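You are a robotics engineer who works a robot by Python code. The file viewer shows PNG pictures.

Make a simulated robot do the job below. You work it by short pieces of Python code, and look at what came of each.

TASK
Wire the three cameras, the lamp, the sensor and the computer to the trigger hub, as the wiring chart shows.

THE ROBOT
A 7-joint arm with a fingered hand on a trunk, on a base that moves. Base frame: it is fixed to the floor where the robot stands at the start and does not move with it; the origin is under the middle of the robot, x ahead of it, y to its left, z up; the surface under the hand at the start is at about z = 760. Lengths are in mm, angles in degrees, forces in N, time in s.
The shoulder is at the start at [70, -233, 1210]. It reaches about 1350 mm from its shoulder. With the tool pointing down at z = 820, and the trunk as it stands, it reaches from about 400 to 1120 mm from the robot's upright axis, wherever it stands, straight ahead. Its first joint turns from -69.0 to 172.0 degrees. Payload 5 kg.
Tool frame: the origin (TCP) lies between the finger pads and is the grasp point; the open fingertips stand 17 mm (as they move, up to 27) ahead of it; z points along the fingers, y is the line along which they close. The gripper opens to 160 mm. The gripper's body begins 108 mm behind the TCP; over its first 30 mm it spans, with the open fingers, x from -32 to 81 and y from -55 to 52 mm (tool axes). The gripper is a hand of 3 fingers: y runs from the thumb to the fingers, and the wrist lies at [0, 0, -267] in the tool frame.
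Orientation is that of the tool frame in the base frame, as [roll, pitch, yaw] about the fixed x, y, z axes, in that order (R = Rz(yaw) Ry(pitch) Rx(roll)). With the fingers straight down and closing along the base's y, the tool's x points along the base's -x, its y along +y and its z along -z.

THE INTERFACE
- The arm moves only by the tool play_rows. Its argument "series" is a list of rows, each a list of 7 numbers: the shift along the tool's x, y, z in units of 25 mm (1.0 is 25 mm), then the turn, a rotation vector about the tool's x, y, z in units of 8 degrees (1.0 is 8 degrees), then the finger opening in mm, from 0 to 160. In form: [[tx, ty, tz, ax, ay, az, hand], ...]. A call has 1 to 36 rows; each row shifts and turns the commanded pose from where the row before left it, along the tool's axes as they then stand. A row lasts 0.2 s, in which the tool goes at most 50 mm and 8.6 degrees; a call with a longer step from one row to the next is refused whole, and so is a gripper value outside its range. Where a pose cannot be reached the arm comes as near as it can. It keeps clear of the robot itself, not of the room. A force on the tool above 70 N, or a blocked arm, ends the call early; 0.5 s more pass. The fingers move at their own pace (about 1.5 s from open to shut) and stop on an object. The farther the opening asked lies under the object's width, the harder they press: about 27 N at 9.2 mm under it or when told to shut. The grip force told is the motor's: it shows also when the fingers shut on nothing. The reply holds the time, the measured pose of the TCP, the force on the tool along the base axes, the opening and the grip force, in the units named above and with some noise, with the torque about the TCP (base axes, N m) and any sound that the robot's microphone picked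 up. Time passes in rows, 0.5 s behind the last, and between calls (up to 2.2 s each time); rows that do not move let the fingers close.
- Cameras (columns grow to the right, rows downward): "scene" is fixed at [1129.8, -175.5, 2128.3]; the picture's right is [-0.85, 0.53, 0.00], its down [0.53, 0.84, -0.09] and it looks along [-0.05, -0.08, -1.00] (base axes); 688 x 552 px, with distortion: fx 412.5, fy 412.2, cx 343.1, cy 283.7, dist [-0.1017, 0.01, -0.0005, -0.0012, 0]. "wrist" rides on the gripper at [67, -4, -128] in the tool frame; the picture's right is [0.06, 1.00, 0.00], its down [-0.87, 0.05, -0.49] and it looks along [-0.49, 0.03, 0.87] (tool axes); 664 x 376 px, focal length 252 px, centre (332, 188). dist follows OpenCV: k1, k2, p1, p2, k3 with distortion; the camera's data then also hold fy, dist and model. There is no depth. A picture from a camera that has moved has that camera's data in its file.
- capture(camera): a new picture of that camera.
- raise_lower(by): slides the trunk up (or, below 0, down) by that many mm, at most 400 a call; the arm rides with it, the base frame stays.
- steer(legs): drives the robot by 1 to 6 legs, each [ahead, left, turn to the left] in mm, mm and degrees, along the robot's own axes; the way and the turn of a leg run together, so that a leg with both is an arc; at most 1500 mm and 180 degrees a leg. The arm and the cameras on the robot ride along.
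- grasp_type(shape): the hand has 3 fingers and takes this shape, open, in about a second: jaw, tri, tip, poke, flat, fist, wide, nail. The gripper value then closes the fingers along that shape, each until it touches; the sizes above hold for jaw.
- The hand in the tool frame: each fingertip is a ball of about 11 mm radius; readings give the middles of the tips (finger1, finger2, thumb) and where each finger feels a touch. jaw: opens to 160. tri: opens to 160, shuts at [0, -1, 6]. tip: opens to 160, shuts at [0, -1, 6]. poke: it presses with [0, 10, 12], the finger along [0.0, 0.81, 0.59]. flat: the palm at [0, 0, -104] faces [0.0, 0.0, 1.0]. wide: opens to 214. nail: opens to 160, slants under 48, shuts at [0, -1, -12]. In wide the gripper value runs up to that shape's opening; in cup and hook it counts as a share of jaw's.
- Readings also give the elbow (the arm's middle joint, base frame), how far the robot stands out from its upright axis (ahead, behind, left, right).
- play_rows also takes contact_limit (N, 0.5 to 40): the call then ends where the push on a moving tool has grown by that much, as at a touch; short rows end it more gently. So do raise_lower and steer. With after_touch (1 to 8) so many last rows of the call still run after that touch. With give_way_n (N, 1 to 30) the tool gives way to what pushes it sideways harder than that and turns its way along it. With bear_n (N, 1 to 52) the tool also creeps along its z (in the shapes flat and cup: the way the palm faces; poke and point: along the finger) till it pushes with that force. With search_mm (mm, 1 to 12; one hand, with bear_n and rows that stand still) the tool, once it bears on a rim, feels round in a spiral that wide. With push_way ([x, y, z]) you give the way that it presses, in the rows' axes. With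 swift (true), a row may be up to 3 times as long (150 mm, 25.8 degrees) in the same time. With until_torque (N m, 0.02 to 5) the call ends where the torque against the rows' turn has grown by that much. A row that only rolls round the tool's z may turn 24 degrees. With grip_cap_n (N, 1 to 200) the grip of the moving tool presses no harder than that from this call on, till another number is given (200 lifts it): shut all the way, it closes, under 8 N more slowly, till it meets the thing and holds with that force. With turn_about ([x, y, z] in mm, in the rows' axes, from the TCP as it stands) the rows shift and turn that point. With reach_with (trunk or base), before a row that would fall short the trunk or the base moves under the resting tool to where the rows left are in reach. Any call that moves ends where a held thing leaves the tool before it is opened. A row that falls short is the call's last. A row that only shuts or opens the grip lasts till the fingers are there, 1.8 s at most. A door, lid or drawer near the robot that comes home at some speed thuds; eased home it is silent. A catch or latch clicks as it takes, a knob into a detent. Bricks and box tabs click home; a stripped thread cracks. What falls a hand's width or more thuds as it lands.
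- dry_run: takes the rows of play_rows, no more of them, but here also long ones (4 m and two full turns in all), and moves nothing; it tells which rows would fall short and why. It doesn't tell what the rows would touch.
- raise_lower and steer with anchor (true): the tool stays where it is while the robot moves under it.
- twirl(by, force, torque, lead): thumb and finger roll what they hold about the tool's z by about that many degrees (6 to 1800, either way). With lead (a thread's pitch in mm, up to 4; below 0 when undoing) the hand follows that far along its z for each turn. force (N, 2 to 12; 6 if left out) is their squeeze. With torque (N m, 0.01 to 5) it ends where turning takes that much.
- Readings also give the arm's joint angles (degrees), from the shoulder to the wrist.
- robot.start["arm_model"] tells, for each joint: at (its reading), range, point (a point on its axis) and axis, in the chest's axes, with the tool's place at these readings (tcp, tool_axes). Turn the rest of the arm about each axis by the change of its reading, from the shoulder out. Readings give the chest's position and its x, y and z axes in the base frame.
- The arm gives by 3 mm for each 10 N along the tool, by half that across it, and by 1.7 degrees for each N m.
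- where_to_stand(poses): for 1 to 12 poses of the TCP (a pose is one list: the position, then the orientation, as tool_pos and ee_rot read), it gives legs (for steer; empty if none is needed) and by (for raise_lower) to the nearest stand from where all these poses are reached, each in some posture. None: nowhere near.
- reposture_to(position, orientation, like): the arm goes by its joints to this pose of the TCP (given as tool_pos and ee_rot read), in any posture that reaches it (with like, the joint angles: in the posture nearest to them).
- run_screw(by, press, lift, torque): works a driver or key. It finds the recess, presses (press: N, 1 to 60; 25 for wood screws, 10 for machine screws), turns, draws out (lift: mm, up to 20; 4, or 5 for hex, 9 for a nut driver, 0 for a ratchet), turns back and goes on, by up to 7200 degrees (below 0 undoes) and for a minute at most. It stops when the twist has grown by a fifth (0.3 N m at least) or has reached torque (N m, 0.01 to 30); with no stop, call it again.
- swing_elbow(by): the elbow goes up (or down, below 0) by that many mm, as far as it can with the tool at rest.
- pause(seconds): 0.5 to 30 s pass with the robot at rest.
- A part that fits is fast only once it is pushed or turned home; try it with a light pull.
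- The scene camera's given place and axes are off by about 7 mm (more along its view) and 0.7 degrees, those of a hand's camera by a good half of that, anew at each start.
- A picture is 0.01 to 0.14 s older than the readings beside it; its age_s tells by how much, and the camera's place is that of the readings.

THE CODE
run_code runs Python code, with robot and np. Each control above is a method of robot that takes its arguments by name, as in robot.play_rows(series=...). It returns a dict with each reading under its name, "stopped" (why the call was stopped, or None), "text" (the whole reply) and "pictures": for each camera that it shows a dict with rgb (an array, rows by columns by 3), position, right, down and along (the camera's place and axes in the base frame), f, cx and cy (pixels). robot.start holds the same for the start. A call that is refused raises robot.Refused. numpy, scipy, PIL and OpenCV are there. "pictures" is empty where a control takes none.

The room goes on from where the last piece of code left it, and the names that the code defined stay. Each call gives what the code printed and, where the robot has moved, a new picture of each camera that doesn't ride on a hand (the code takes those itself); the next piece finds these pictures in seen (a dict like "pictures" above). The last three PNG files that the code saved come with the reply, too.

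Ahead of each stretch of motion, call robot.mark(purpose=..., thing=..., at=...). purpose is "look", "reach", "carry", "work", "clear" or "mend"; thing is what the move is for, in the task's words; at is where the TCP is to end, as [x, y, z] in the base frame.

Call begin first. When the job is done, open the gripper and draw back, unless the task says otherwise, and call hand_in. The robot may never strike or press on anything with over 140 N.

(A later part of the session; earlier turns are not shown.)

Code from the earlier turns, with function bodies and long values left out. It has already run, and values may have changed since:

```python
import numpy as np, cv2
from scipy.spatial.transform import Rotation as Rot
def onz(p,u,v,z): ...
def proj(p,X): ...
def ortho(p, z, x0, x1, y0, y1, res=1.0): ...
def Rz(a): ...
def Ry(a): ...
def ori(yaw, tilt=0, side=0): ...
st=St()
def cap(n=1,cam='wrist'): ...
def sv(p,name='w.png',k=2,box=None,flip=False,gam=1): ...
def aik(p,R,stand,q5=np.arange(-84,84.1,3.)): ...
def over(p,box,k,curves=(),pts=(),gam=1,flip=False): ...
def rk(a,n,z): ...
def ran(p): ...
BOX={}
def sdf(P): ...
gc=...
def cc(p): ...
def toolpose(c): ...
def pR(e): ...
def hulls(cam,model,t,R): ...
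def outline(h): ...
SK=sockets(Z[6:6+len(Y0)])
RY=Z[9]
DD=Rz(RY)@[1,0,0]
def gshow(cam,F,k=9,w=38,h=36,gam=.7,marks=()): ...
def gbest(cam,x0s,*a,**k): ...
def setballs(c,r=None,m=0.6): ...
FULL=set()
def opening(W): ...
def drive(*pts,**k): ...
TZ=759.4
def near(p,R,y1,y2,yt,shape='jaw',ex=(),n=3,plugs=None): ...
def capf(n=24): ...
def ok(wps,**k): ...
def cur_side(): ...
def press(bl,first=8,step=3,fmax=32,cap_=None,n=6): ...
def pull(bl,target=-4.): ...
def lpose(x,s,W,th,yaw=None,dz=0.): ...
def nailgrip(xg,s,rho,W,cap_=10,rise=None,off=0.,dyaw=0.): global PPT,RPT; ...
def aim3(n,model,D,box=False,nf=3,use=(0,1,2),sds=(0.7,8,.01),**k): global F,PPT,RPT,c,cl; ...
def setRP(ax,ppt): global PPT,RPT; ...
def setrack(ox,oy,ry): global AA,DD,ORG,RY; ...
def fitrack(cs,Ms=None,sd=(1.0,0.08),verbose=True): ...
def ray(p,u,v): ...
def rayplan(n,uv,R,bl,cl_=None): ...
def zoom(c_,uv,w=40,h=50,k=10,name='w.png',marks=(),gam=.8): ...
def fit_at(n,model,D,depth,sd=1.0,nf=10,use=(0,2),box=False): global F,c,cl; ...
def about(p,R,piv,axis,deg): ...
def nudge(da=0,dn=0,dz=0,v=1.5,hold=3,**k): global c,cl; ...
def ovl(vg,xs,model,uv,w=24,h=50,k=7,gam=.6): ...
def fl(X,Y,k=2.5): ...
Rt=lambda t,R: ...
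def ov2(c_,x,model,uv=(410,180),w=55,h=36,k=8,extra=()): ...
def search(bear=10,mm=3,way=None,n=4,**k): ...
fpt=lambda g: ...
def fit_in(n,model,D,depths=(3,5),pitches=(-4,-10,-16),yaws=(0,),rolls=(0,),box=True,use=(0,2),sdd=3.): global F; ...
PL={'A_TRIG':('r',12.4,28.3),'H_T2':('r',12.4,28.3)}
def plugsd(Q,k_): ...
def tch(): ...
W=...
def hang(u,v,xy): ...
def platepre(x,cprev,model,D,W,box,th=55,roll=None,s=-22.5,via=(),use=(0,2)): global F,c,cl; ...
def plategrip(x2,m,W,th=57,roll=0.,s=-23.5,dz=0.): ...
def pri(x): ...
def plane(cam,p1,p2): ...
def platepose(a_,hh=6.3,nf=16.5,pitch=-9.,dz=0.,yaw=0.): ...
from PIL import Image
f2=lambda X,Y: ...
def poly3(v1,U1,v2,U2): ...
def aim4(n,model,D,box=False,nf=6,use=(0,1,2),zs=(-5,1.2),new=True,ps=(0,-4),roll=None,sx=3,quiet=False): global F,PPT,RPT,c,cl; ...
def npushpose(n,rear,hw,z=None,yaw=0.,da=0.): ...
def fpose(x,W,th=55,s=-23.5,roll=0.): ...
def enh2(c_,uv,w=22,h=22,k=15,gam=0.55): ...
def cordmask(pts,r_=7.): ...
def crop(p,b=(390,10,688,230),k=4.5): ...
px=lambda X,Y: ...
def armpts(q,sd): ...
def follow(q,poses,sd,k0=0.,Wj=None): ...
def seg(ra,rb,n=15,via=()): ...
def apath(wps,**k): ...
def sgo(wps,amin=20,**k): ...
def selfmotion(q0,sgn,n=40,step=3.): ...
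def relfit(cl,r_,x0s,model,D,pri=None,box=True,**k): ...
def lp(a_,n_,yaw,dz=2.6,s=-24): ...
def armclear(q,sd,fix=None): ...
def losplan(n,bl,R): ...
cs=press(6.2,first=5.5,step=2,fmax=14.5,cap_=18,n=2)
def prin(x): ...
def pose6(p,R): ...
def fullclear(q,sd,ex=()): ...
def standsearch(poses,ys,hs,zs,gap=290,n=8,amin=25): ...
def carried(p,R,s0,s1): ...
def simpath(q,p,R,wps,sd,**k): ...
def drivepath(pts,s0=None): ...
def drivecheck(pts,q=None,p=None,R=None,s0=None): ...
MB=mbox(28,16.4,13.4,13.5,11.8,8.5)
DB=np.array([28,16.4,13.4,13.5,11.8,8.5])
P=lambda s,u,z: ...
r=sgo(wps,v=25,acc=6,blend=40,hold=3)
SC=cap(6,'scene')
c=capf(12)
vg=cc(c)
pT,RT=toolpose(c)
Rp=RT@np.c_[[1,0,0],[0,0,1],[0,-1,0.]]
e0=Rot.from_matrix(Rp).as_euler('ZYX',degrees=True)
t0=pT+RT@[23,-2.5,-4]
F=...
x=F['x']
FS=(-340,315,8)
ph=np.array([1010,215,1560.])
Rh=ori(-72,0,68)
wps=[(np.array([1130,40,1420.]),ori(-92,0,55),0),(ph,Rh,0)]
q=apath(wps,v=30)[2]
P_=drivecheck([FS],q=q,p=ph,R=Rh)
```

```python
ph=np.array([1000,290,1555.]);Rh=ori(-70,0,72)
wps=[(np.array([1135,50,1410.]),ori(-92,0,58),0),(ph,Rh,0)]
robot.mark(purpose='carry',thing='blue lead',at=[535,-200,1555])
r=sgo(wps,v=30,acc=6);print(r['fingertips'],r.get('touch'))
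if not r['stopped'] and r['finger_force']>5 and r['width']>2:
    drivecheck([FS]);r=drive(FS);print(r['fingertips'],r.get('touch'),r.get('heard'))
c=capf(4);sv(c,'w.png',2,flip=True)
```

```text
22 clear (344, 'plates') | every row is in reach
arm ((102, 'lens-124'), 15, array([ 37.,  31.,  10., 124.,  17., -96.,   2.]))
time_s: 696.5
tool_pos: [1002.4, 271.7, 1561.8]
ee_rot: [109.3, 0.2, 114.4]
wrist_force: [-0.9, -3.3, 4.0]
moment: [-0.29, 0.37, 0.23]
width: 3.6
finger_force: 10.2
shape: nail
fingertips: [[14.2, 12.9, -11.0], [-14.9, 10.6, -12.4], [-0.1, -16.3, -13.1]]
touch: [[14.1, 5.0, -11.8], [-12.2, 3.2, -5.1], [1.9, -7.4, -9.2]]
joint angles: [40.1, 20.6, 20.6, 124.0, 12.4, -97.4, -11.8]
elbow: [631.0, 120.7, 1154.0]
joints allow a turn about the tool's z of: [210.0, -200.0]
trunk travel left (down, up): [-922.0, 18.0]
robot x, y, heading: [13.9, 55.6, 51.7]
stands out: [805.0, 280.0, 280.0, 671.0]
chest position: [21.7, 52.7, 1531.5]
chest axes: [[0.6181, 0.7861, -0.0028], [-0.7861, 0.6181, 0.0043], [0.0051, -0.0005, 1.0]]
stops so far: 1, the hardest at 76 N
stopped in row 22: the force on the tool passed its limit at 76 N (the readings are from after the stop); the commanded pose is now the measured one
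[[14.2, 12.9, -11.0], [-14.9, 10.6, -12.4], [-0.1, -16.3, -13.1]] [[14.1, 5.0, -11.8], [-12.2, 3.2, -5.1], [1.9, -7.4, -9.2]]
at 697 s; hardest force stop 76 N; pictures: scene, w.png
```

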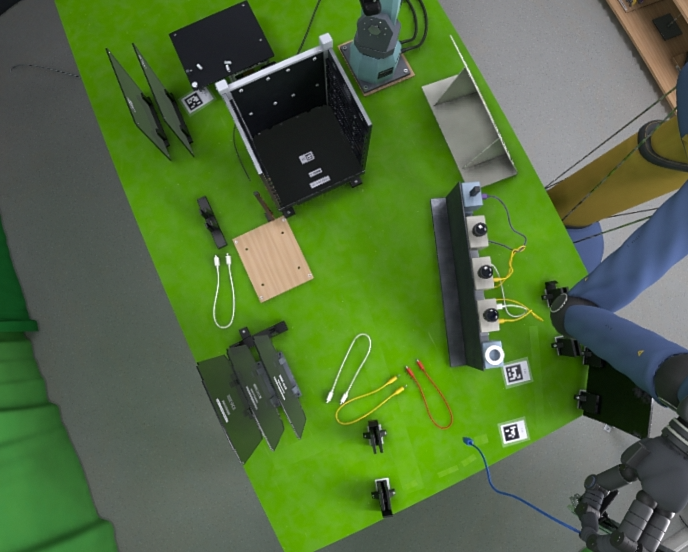

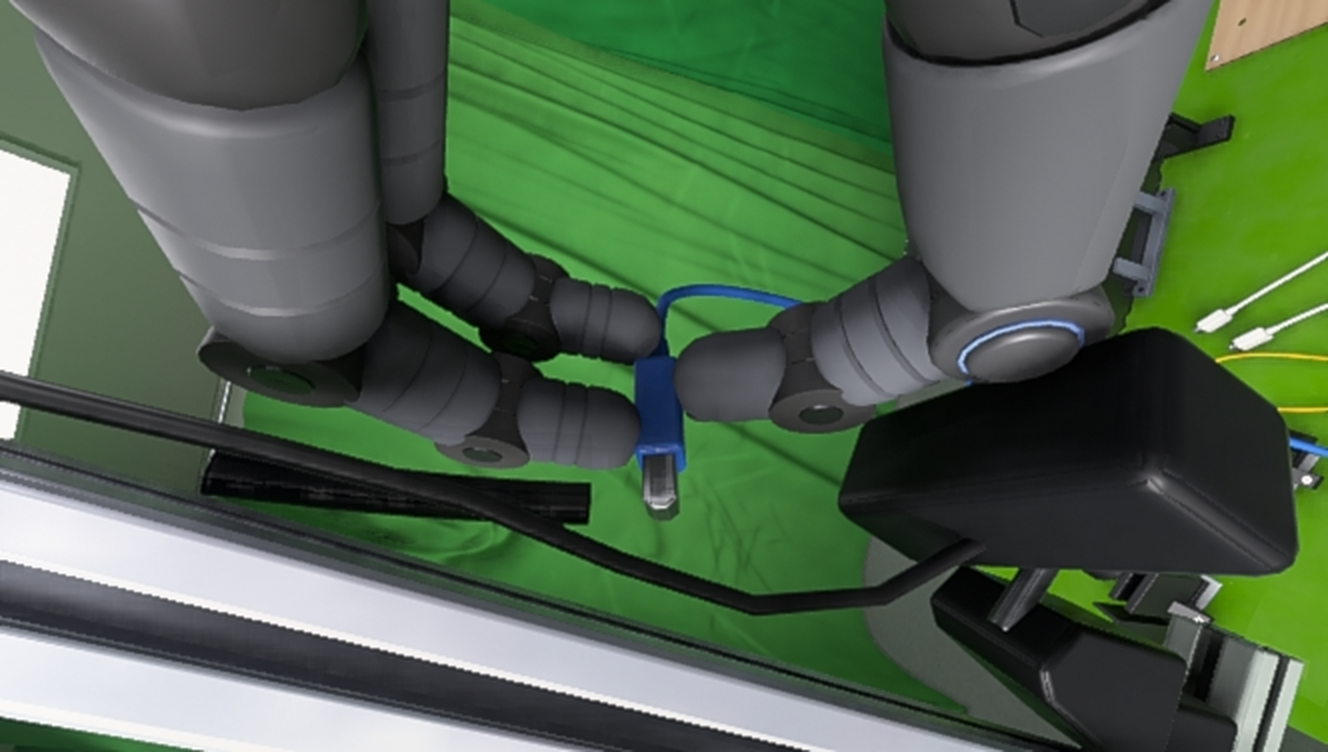

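```python
cA=capf(6);SA=cap(6,'scene')
robot.mark(purpose='mend',thing='blue lead',at=[1010,150,1560])
st.g=0.
wps=[(st.p+[2,-30,8],None,0),(np.array([1010,150,1562.]),ori(-80,0,70),0)]
r=sgo(wps,v=15,acc=5,blend=15,hold=1);print(r['fingertips'],r.get('touch'))
cB=capf(6);sv(cB,'w.png',2,flip=True);SB=cap(8,'scene')
Image.fromarray(np.hstack([crop(robot.start['pictures']['scene'],(520,420,688,552),4),crop(SB,(520,420,688,552),4)])).save('o.png')
```

```text
11 clear (595, 'lens124') | every row is in reach
arm ((126, 'lens0'), 13, array([  32.,   36.,   21.,  127.,   12., -102.,    5.]))
t 699.4 pos [1008.4, 147.8, 1558.3] rot [109.0, -0.7, 98.8] F [0.0, -0.4, -0.8] M [-0.02, -0.02, -0.01] w 3.6 gf 9.6 stop None
[[14.2, 12.9, -11.0], [-14.9, 10.6, -12.4], [-0.1, -16.3, -13.1]] [[15.0, 5.6, -12.3], [-11.5, 3.3, -5.0], [2.5, -7.4, -8.8]]
at 703 s; pictures: scene, w.png, o.png
```

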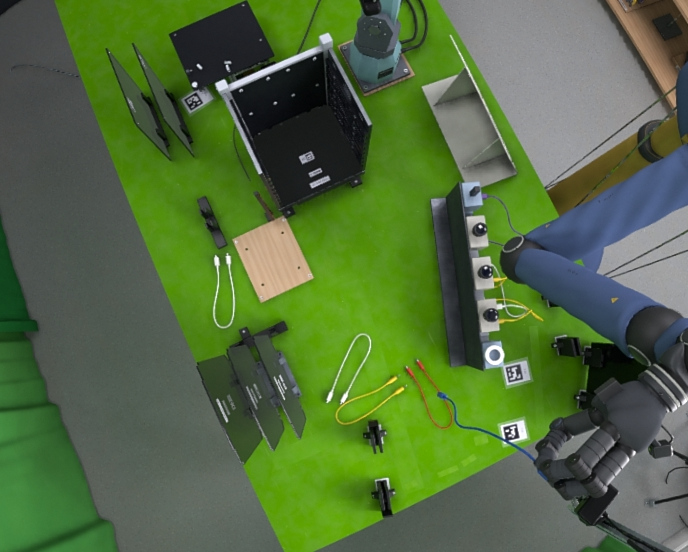

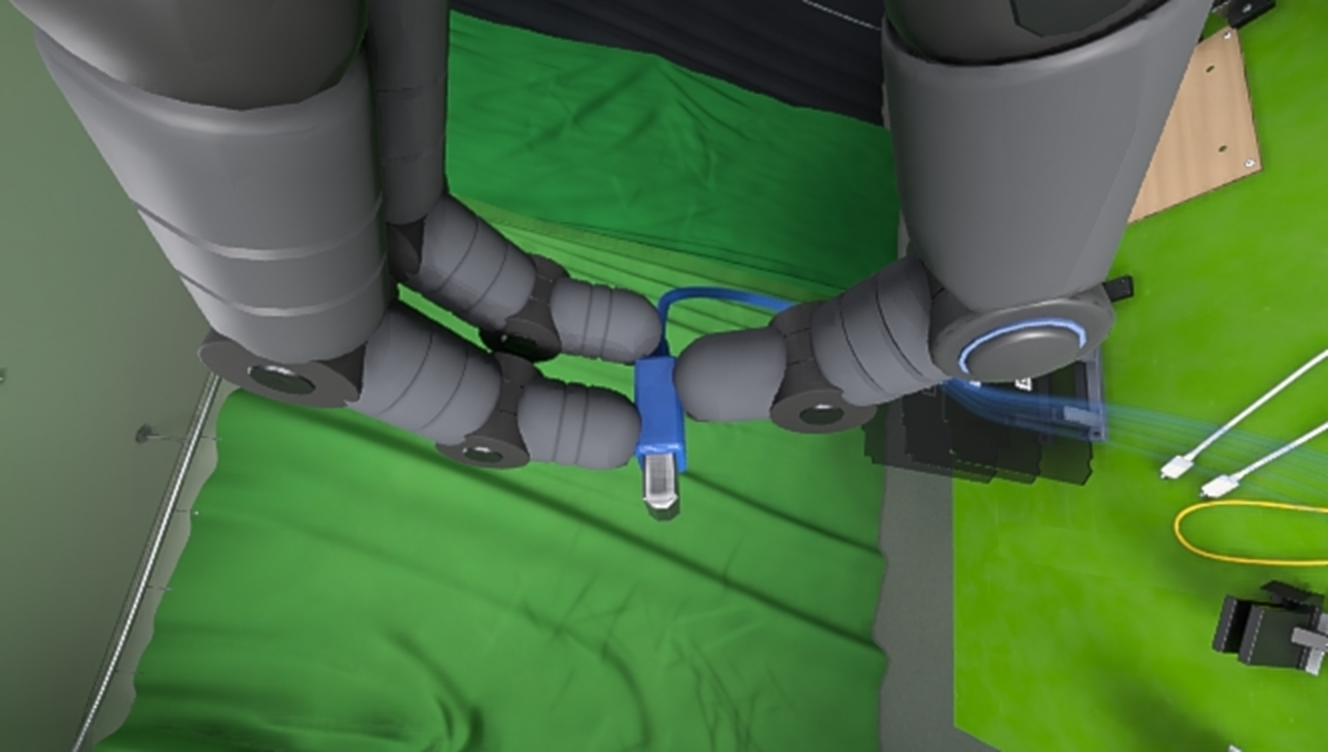

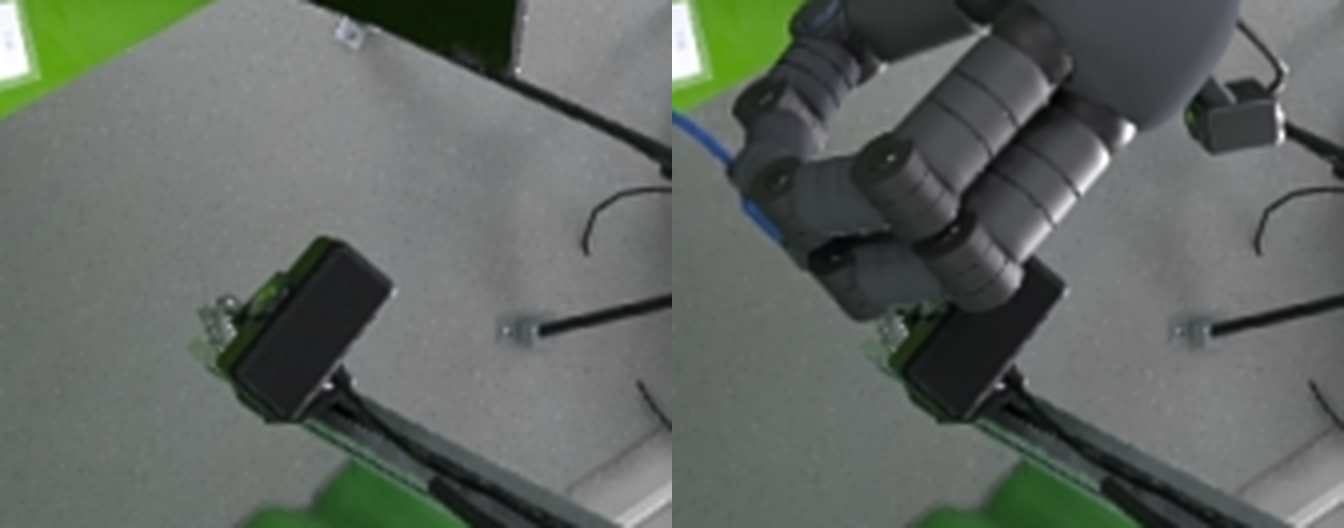

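```python
def tri_rays(rs):
    A=np.zeros((3,3));b=np.zeros(3)
    for o,d in rs: M=np.eye(3)-np.outer(d,d);A+=M;b+=M@o
    X=np.linalg.solve(A,b);return X,[round(float(np.linalg.norm(np.cross(X-o,d))),1) for o,d in rs]
vA=cc(cA);S0=robot.start['pictures']['scene']
print('box',tri_rays([ray(vA,*f2(1070,460)),ray(S0,596,502)]))
for uv in((100,560),(600,700),(1250,720),(1060,680)):
    o,d=ray(vA,*f2(*uv));print(uv,[(o+d*l).round() for l in(100,150,200)])
for uv in((615,535),(650,548),(572,502)): print(uv,[onz(S0,*uv,z).round() for z in(1300,1400,1500,1600)])
sv(cA,'w.png',2,flip=True,gam=.6)
```

```text
box (array([ 941.69,  273.9 , 1498.09]), [5.9, 5.9])
(100, 560) [array([ 948.,  309., 1646.]), array([ 990.,  324., 1670.]), array([1032.,  339., 1693.])]
(600, 700) [array([ 951.,  325., 1577.]), array([ 994.,  347., 1565.]), array([1037.,  370., 1554.])]
(1250, 720) [array([ 905.,  299., 1511.]), array([ 925.,  310., 1466.]), array([ 945.,  320., 1421.])]
(1060, 680) [array([ 920.,  303., 1520.]), array([ 947.,  315., 1480.]), array([ 975.,  326., 1440.])]
(615, 535) [array([ 887.,  510., 1300.]), array([ 916.,  427., 1400.]), array([ 946.,  345., 1500.]), array([ 975.,  262., 1600.])]
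(650, 548) [array([ 835.,  587., 1300.]), array([ 870.,  495., 1400.]), array([ 906.,  403., 1500.]), array([ 942.,  311., 1600.])]
(572, 502) [array([ 930.,  391., 1300.]), array([ 954.,  323., 1400.]), array([ 978.,  254., 1500.]), array([1002.,  186., 1600.])]
at 703 s; pictures: w.png
```

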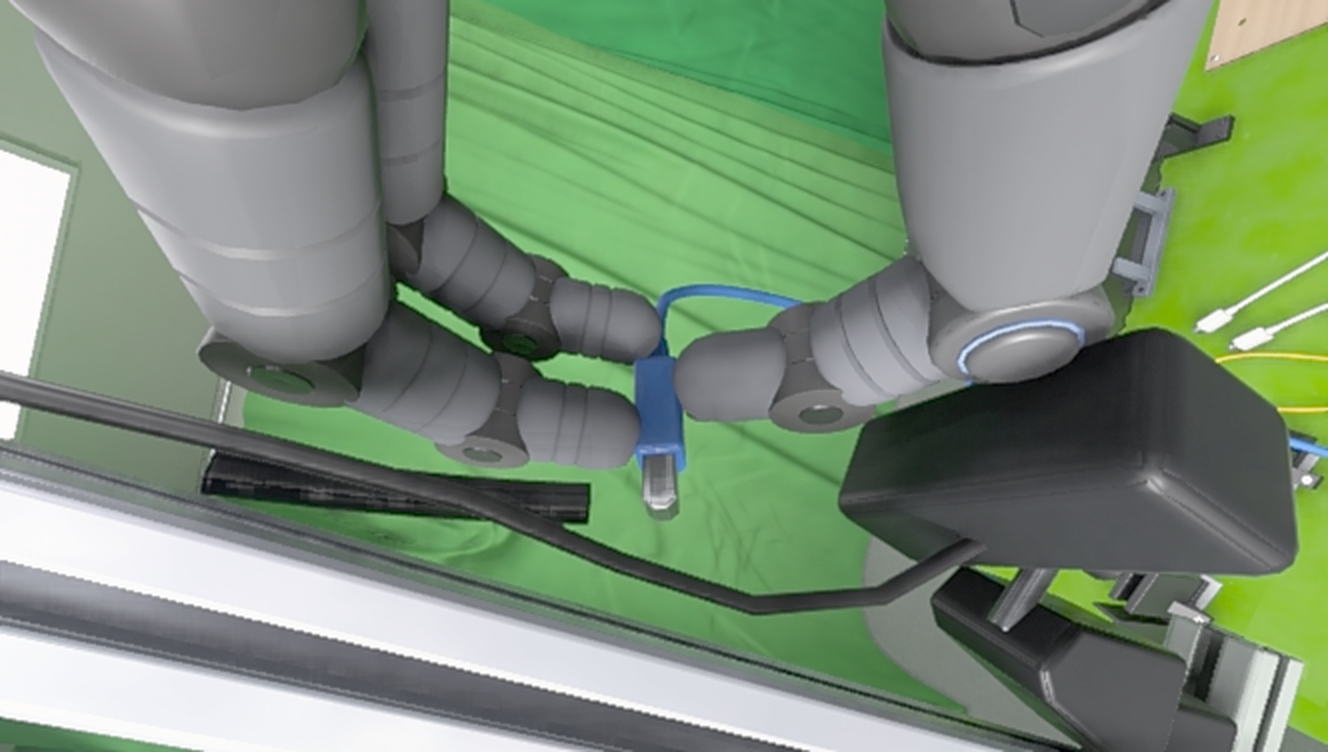

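```python
BOX['rig']=(np.array([945.,300,1850]),np.array([65.,65,520]),np.eye(3))
def B1at(tip,yaw=0,roll=0,th=55,W=16.,bl=13.,s=-24,pitch=0):
    x=np.r_[np.array(tip)-pR([RY+yaw,pitch,0])@[bl,0,0],RY+yaw,pitch,roll];return fpose(x,W,th,s)
phang=np.array([245,-215,665.]);Rhang=ori(-7,35)@Rz(180)
tests={'fix':B1at(rk(-195,4,780)),'PC':B1at(SK['PC']),'LINK':B1at(SK['H_LINK']),'hang':(phang,Rhang),'land':(rk(-150,20,1250),ori(-117,0,35)),'lay':(rk(-100,280,762),ori(-117,0,0))}
for sd in[(-311,326,0,1531),(-340,315,8,1531),(-360,300,15,1531),(-385,290,20,1531),(-330,290,15,1531)]:
    out=[]
    for k,(p,R) in tests.items():
        o=[q for q in aik(p,R,sd,np.arange(-84,84.1,6.)) if q[10]<1350 and fullclear(q,sd)[0]>30]
        out.append((k,round(o[0][7]),o[0][:7].round().astype(int).tolist()) if o else (k,None))
    print(sd,out);P_=drivecheck([sd[:3]]);print(min((round(min(d[0] for d in sdf(p_-[0,0,505]).values())),tuple(p_.round().astype(int).tolist())) for p_ in P_))
```

```text
Traceback (most recent call last):
  File "code394", line 9, in <module>
    o=[q for q in aik(p,R,sd,np.arange(-84,84.1,6.)) if q[10]<1350 and fullclear(q,sd)[0]>30]
                                                                       ~~~~~~~~~^^^^^^
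  File "code376", line 5, in fullclear
    o={n:(d-r_).min()-(12 if n=='chart' else 0) for n,d in sdf(P_).items() if n not in ex};o['table']=(P_[:,2]-r_-TZ)[P_[:,0]>250].min();n=min(o,key=o.get);return round(float(o[n])),n
                                                                                                      ~~~~~~~~~~~~~~~~~~~~~~~~~~~~~~~~^^
ValueError: zero-size array to reduction operation minimum which has no identity
at 703 s; pictures: none, as the robot has not moved
```

```python
def fullclear(q,sd,ex=()):
    pts,pw=armpts(q[:7],sd);t=np.linspace(0,1,12)[:,None]
    P_=np.vstack([pts[1]*(1-t)+pts[3]*t,pts[3]*(1-t)+pts[4]*t,pts[4]*(1-t[::3])+pts[5]*t[::3],pts[5]]);r_=np.r_[np.linspace(70,60,12),np.linspace(58,48,12),np.full(5,46)]
    o={n:(d-r_).min()-(12 if n=='chart' else 0) for n,d in sdf(P_).items() if n not in ex}
    o['table']=(np.hypot(np.maximum(P_[:,2]-TZ,0),np.maximum(305+.115*P_[:,1]-P_[:,0],0))-r_).min();n=min(o,key=o.get);return round(float(o[n])),n
for sd in[(-311,326,0,1531),(-340,315,8,1531),(-360,300,15,1531),(-385,290,20,1531),(-330,290,15,1531)]:
    out=[]
    for k,(p,R) in tests.items():
        o=[q for q in aik(p,R,sd,np.arange(-84,84.1,6.)) if q[10]<1350 and fullclear(q,sd)[0]>30]
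        out.append((k,round(o[0][7]),o[0][:7].round().astype(int).tolist()) if o else (k,None))
    print(sd,out);P_=drivecheck([sd[:3]]);print(min((round(min(d[0] for d in sdf(p_-[0,0,505]).values())),tuple(p_.round().astype(int).tolist())) for p_ in P_))
```

```text
(-311, 326, 0, 1531) [('fix', 63, [13, 43, -37, 81, 12, -40, -3]), ('PC', 60, [5, 37, -17, 84, 6, -39, -15]), ('LINK', 33, [63, 52, -114, 84, 6, -50, 53]), ('hang', 45, [-21, 23, 12, 94, -24, -37, 123]), ('land', 11, [34, 15, 10, 103, 0, -104, 13]), ('lay', 19, [61, 47, -97, 86, -60, -17, 153])]
arm (113, 'chart') hand (63, 'rig') table gap 37 end [-311.  326.   -0. 1531.] [ 381. -397. 1562.]
(29, (463, -371, 1562))
(-340, 315, 8, 1531) [('fix', 63, [36, 59, -82, 81, 12, -46, 36]), ('PC', 59, [-2, 37, -6, 85, 6, -39, -15]), ('LINK', 27, [8, 4, 25, 84, 6, -38, -64]), ('hang', 42, [-24, 20, 20, 94, -24, -37, 123]), ('land', 10, [31, 20, 17, 103, 0, -105, 13]), ('lay', 19, [56, 54, -90, 86, -60, -17, 153])]
arm (129, 'chart') hand (57, 'rig') table gap 38 end [-340.  315.    8. 1531.] [ 445. -305. 1562.]
(38, (481, -293, 1562))
(-360, 300, 15, 1531) [('fix', 62, [33, 64, -81, 82, 12, -47, 42]), ('PC', 58, [-8, 35, 4, 85, 6, -39, -17]), ('LINK', 60, [3, 49, -25, 84, 12, -46, 5]), ('hang', 39, [-27, 17, 27, 94, -24, -37, 123]), ('land', 10, [29, 23, 23, 104, 0, -105, 13]), ('lay', 19, [49, 60, -82, 87, -60, -18, 153])]
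arm (138, 'lens0') hand (52, 'rig') table gap 38 end [-360.  300.   15. 1531.] [ 495. -219. 1562.]
(79, (644, -159, 1562))
(-385, 290, 20, 1531) [('fix', 63, [13, 64, -54, 81, 12, -45, 34]), ('PC', 55, [-11, 36, 8, 84, 6, -39, -15]), ('LINK', 57, [41, 68, -90, 84, 6, -50, 53]), ('hang', 38, [-27, 15, 31, 94, -24, -37, 123]), ('land', 11, [27, 26, 28, 103, 0, -104, 13]), ('lay', 19, [44, 63, -76, 86, -60, -17, 153])]
arm (138, 'lens0') hand (48, 'rig') table gap 39 end [-385.  290.   20. 1531.] [ 512. -153. 1562.]
(79, (678, -92, 1562))
(-330, 290, 15, 1531) [('fix', 53, [-7, 30, 2, 86, 12, -39, -23]), ('PC', 55, [-9, 52, -17, 89, 12, -43, 6]), ('LINK', 56, [29, 65, -74, 88, 12, -52, 38]), ('hang', 36, [-29, 13, 29, 97, -24, -37, 120]), ('land', 8, [26, 22, 24, 108, 0, -107, 13]), ('lay', 18, [36, 59, -64, 90, -66, -25, 152])]
arm (138, 'lens0') hand (51, 'rig') table gap 36 end [-330.  290.   15. 1531.] [ 525. -229. 1562.]
(79, (640, -180, 1562))
at 703 s; pictures: none, as the robot has not moved
```

```python
FS=(-360,300,15)
robot.mark(purpose='carry',thing='blue lead',at=[495,-219,1560])
r=drive(FS);print(r['fingertips'],r.get('touch'),r.get('heard'))
c=capf(2);sv(c,'w.png',2,flip=True)
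```

```text
t 706.6 pos [490.4, -219.0, 1558.7] rot [109.1, -0.6, 61.8] F [-0.5, 0.3, -1.5] M [0.0, -0.01, 0.0] w 3.6 gf 9.5 stop None
[-356.7, 301.5, 14.9]
[[14.2, 12.9, -11.0], [-14.9, 10.6, -12.4], [-0.1, -16.3, -13.1]] [[13.3, 4.5, -13.1], [-11.7, 3.2, -5.5], [1.6, -6.5, -9.0]] None
at 708 s; pictures: scene, w.png
```

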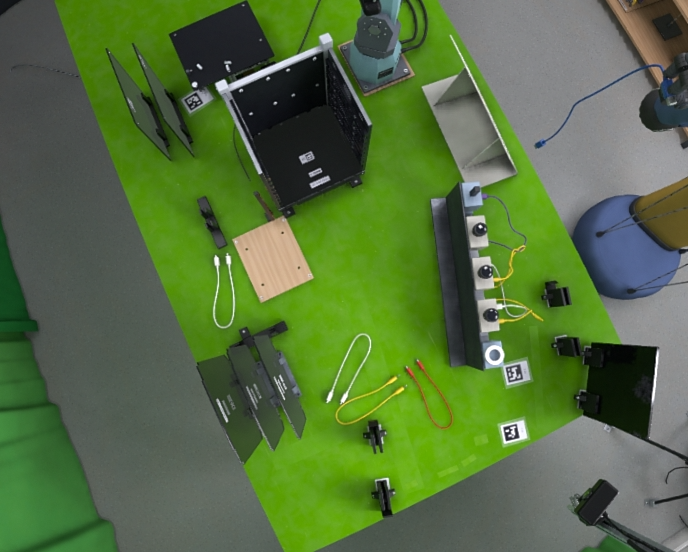

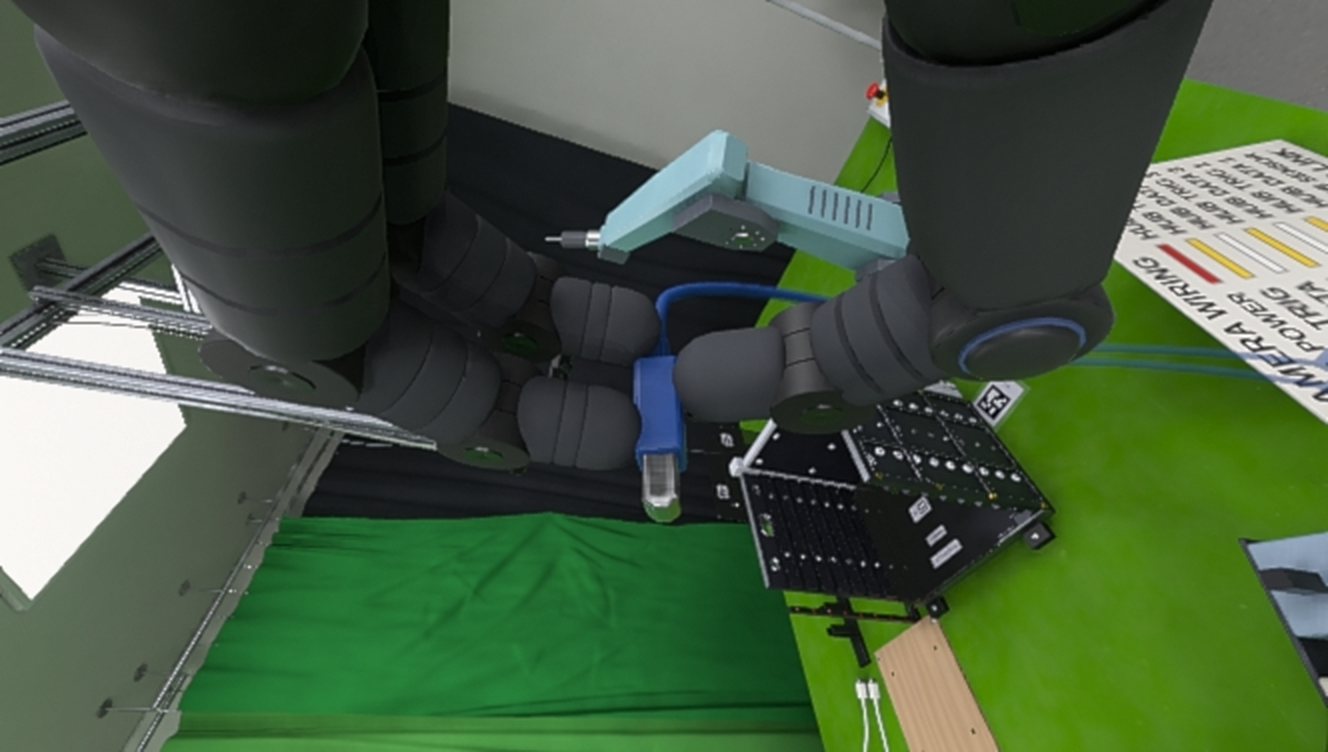

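```python
cP1=capf(3)
robot.mark(purpose='carry',thing='blue lead',at=rk(-135,90,1390).tolist())
wps=[(rk(-135,90,1390),ori(-117,0,38),0)]
r=sgo(wps,v=20,acc=3,hold=3);print(r['fingertips'],r.get('touch'))
cs=[robot.capture(camera='wrist') for _ in range(12)];print([x.get('time_s') for x in cs])
c=cs[-1]['pictures']['wrist'];sv(c,'w.png',2,flip=True)
cP2=capf(6);sv(cP2,'w2.png',2,flip=True)
```

```text
16 clear (466, 'rig') | would fall short: row 11, 12, 13, 14 (row 11: joint 6 at its end (1 is at the shoulder); short by 8.0 mm and 2.0 degrees; another posture of the arm reaches the last pose; with reach_with the robot looks for a place from which the
Traceback (most recent call last):
  File "code397", line 4, in <module>
    r=sgo(wps,v=20,acc=3,hold=3);print(r['fingertips'],r.get('touch'))
  File "code325", line 11, in sgo
    if not ok(wps,**{a:b for a,b in k.items() if a in('v','w','blend','acc')}): raise RuntimeError('out of reach')
                                                                                ^^^^^^^^^^^^^^^^^^^^^^^^^^^^^^^^^^
RuntimeError: out of reach
at 710 s; pictures: scene
```

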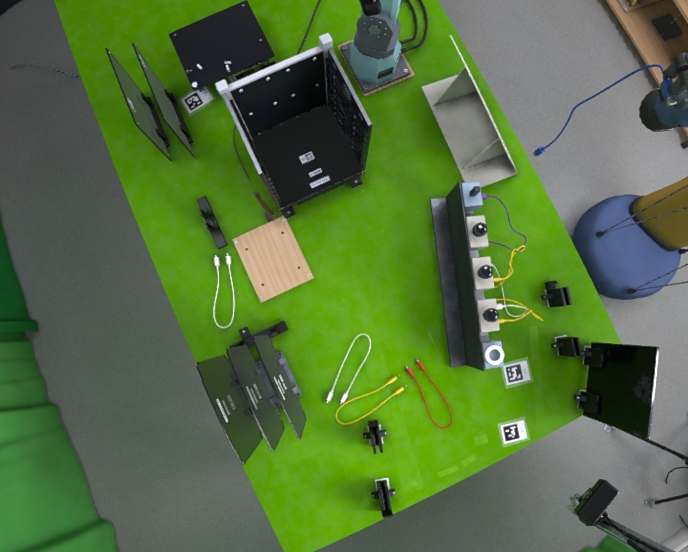

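```python
for sd_ in(46,50,55):
    wps=[(rk(-135,90,1380),ori(-117,0,sd_),0)]
    if ok(wps,v=20,acc=3):break
print(sd_)
r=sgo(wps,v=20,acc=3,hold=3);print(r['fingertips'],r.get('touch'))
cs=[robot.capture(camera='wrist') for _ in range(12)];print([x.get('time_s') for x in cs])
c=cs[-1]['pictures']['wrist'];sv(c,'w.png',2,flip=True)
cP2=capf(6);sv(cP2,'w2.png',2,flip=True)
```

```text
16 clear (449, 'chart') | every row is in reach
46
16 clear (449, 'chart') | every row is in reach
arm ((344, 'chart'), 2, array([  28.,   32.,   13.,  119.,   13., -113.,   12.]))
t 714.4 pos [535.6, -145.4, 1379.7] rot [133.9, 0.0, 62.9] F [-0.1, -0.1, 0.0] M [0.03, -0.01, 0.0] w 3.6 gf 9.8 stop None
[[14.2, 12.9, -11.0], [-14.9, 10.6, -12.4], [-0.1, -16.3, -13.1]] [[14.2, 5.3, -12.3], [-12.3, 3.1, -4.3], [2.5, -6.3, -8.6]]
[None, None, None, None, None, None, None, None, None, None, None, None]
at 716 s; pictures: scene, w.png, w2.png
```

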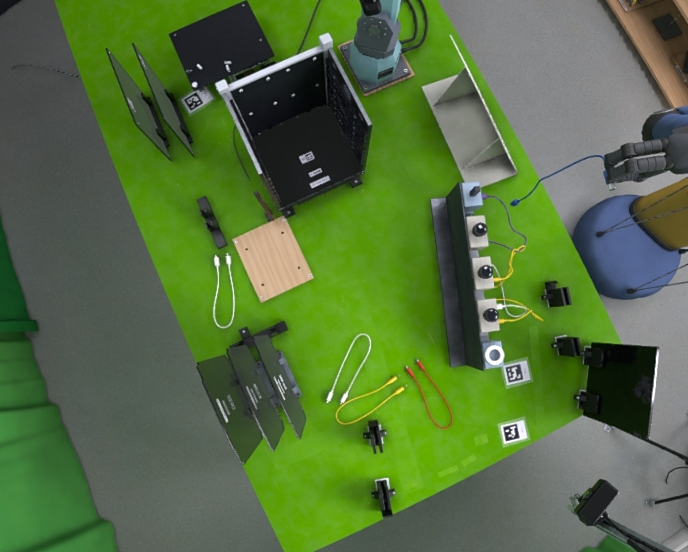

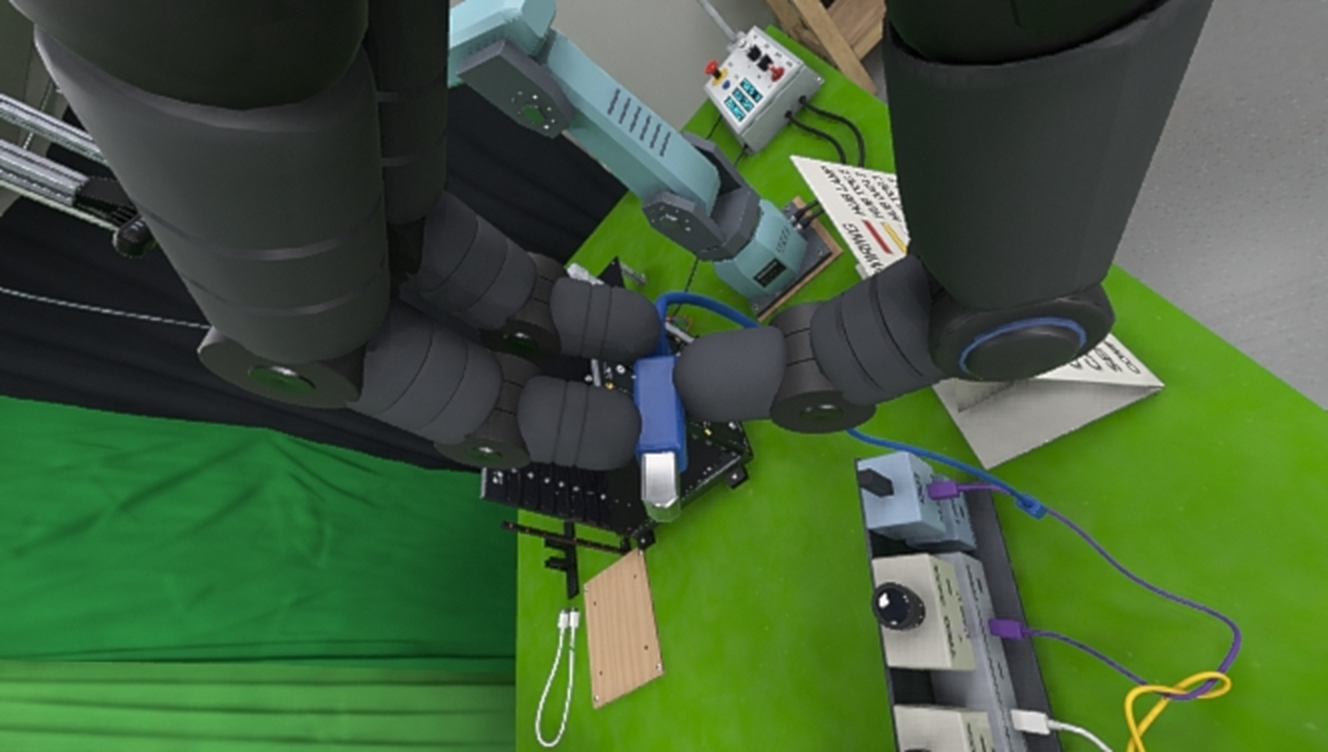

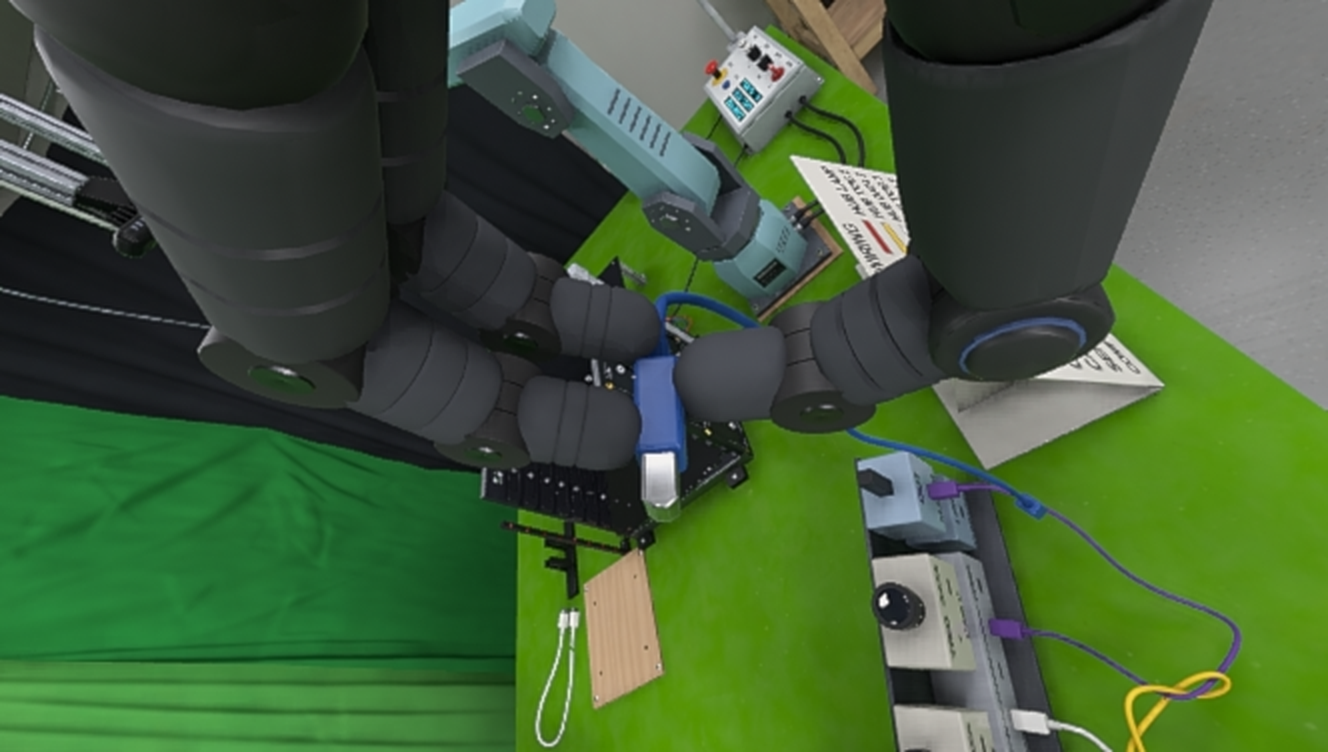

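```python
c=capf(16);vg=cc(c);SC=cap(12,'scene')
# calibrate on the OUT plug
Xo=SK['OUT']-DD*14;print('OUT wrist',proj(vg,Xo),f2(942,489),'scene',proj(SC,Xo))
im1=zoom(vg,f2(1028,503),w=20,h=20,k=16,name=None)
im2=crop(SC,(480,180,540,240),640/60)
Image.fromarray(np.hstack([im1,im2[:640]])).save('w.png')
X,e=tri_rays([ray(vg,*f2(1031,506)),ray(SC,515,202.5)]);print(ran(X),e,ran(st.p))
print('post',tri_rays([ray(cc(cP1),*f2(440,445)),ray(vg,*f2(80,195))]))
Image.fromarray(crop(SC,(460,170,570,340),7)).save('o.png')
```

```text
OUT wrist [[191.23 130.1 ]] (192.5, 131.0) scene [[483.66 195.67]]
[-201.11   91.32  948.66] [1.4, 1.4] [-135.   90. 1380.]
post (array([ 896.75, -634.28, 1663.98]), [22.0, 22.0])
at 716 s; pictures: w.png, o.png
```

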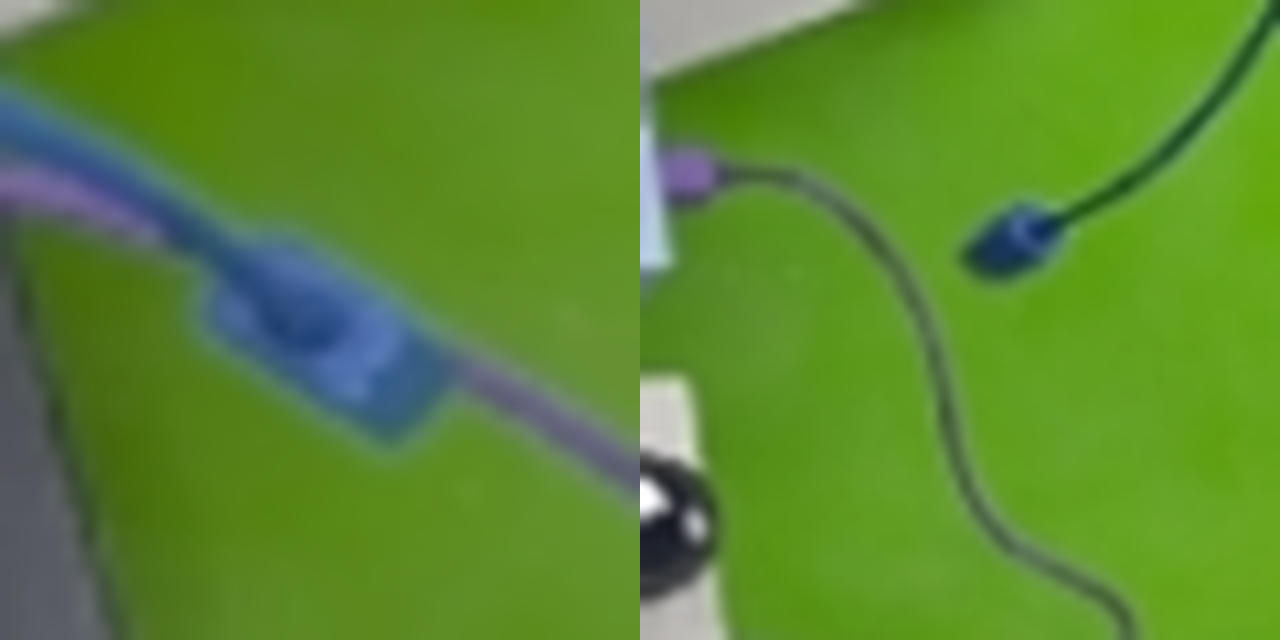

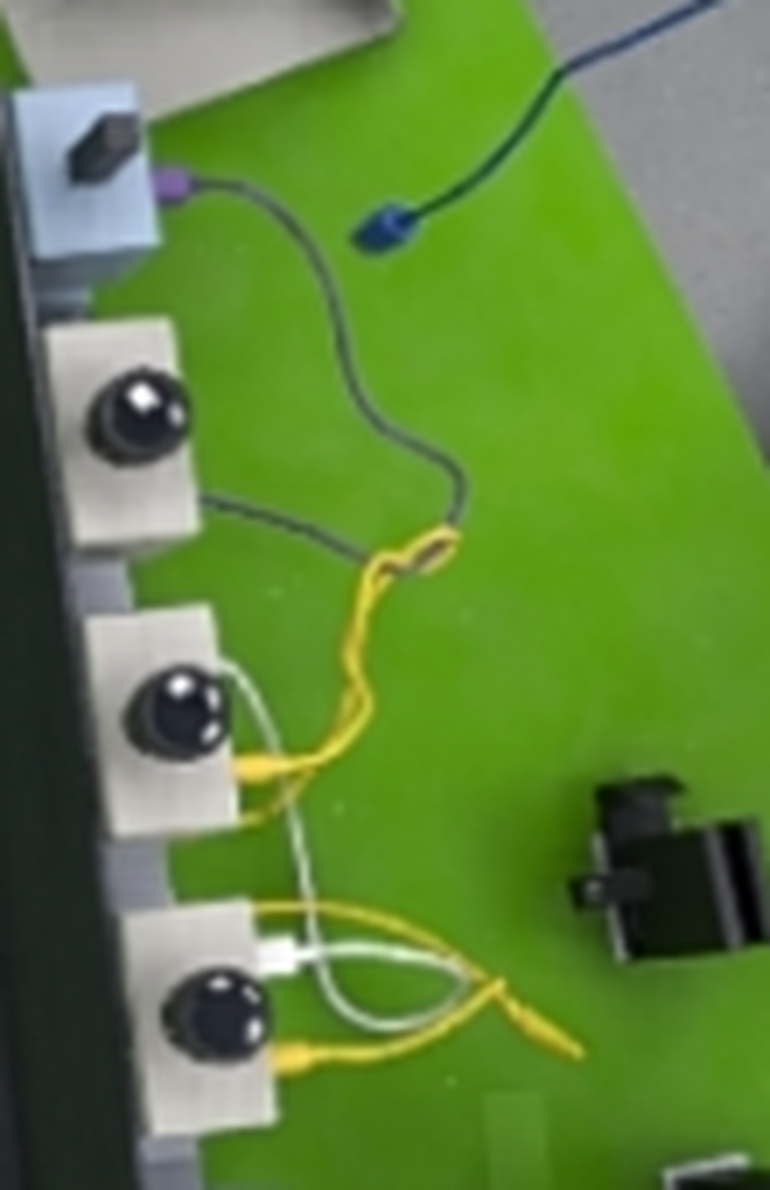

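```python
BOX['rig2']=(np.array([900.,-660,1950]),np.array([110.,130,450]),np.eye(3))
BOX['teal']=(np.array([540.,-950,1180]),np.array([130.,160,420]),BOX['teal'][2])
u0=np.array(f2(1028,503));b0=(int(u0[0]-20),int(u0[1]-20))
zz=lambda X,Y:(b0[0]+40-X/16-.5,b0[1]+40-Y/16-.5)
Q=[ran(onz(vg,*zz(*p_),962)) for p_ in((195,320),(272,235),(420,325),(345,405))];print(np.round(Q,1))
ims=[]
for ro in(0,25,50,75,100,125,150):
    R=Rz(RY+ro)@Ry(90);x=np.r_[X+[0,0,-14],Rot.from_matrix(R).as_euler('ZYX',degrees=True)]
    ims.append(over(vg,(b0[0]+6,b0[1]+6,b0[0]+34,b0[1]+34),11,[outline(q) for q in hulls(vg,MB,X+[0,0,-14],R)[:1]],gam=.7)[::-1,::-1])
ims.append(over(vg,(b0[0]+6,b0[1]+6,b0[0]+34,b0[1]+34),11,gam=.7)[::-1,::-1])
Image.fromarray(np.vstack([np.hstack(ims[:4]),np.hstack(ims[4:])])).save('w.png')
def curve3(camA,ptsA,camB,ptsB):
    A=np.array(ptsA,float);B=np.array(ptsB,float);t=np.linspace(0,len(B)-1,200);B=np.c_[np.interp(t,range(len(B)),B[:,0]),np.interp(t,range(len(B)),B[:,1])];out=[]
    rb=[ray(camB,*b) for b in B]
    for a in A:
        ra=ray(camA,*a);res=[tri_rays([ra,r_]) for r_ in rb];i=int(np.argmin([e[0] for X_,e in res]));out.append(res[i][0])
    return np.array(out)
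sc7=lambda X,Y:(460+X/7-.5,170+Y/7-.5)
PC3=curve3(vg,[f2(*u) for u in[(1060,518),(1110,560),(1160,590),(1215,610),(1238,635),(1228,665)]],SC,[sc7(*u) for u in[(190,185),(240,187),(290,222),(325,275),(340,345),(372,415),(430,450),(463,485),(455,525)]])
print(np.array([ran(p_) for p_ in PC3]).round())
```

```text
[[-202.6   82.5  962. ]
 [-210.2   91.5  962. ]
 [-199.   101.7  962. ]
 [-192.1   93.2  962. ]]
[[-210.   96.  861.]
 [-175.  117.  826.]
 [-152.  141.  792.]
 [-136.  171.  778.]
 [-116.  178.  794.]
 [ -92.  165.  815.]]
at 716 s; pictures: w.png
```

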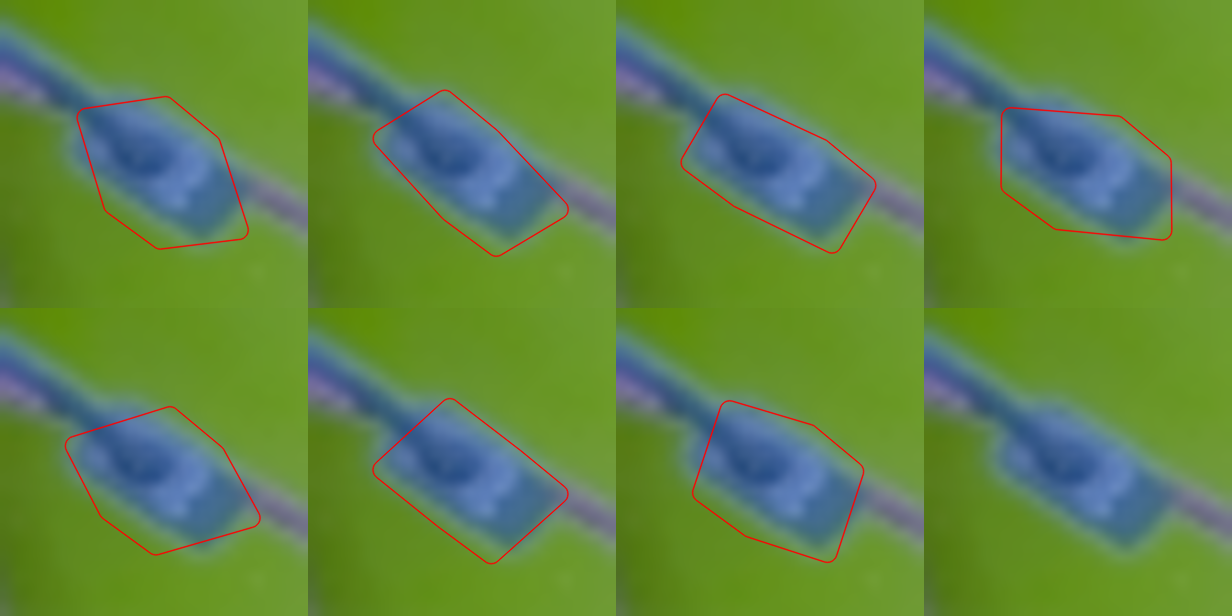

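```python
print(FULL,{k:PL[k] for k in FULL})
def nr(p,R,g,n=3,ex=(),shape='jaw'): return near(p,R,g/2+10.5,g/2+10.5,-g/2-11,shape,n=n,ex=ex)
W=16.4;gc=np.sqrt((W+20.5)**2-227)-21.5;print('closed g',gc,'open',opening(W))
for a_ in(-170,-178,-186):
    for pit in(-9,15):
        p,R=B1at(rk(a_,1,778 if pit>0 else 783),pitch=pit,W=W,bl=13.5);print(a_,pit,nr(p,R,opening(W)+3))
for n_ in('H_LINK','PC'):
  for th in(45,55,65,75):
    print(n_,th,[(d,nr(*B1at(SK[n_]+DD*d,th=th,W=W,bl=13.5),gc,n=2)) for d in(0,7,13.5)])
Image.fromarray(zoom(vg,f2(960,560),w=45,h=50,k=9,name=None,marks=proj(vg,[rk(a_,0,773) for a_ in(-170,-180,-190,-200,-210)]),gam=.6)).save('w.png')
```

```text
Traceback (most recent call last):
  File "code401", line 1, in <module>
    print(FULL,{k:PL[k] for k in FULL})
                  ~~^^^
KeyError: 'H_D2'
at 716 s; pictures: none, as the robot has not moved
```

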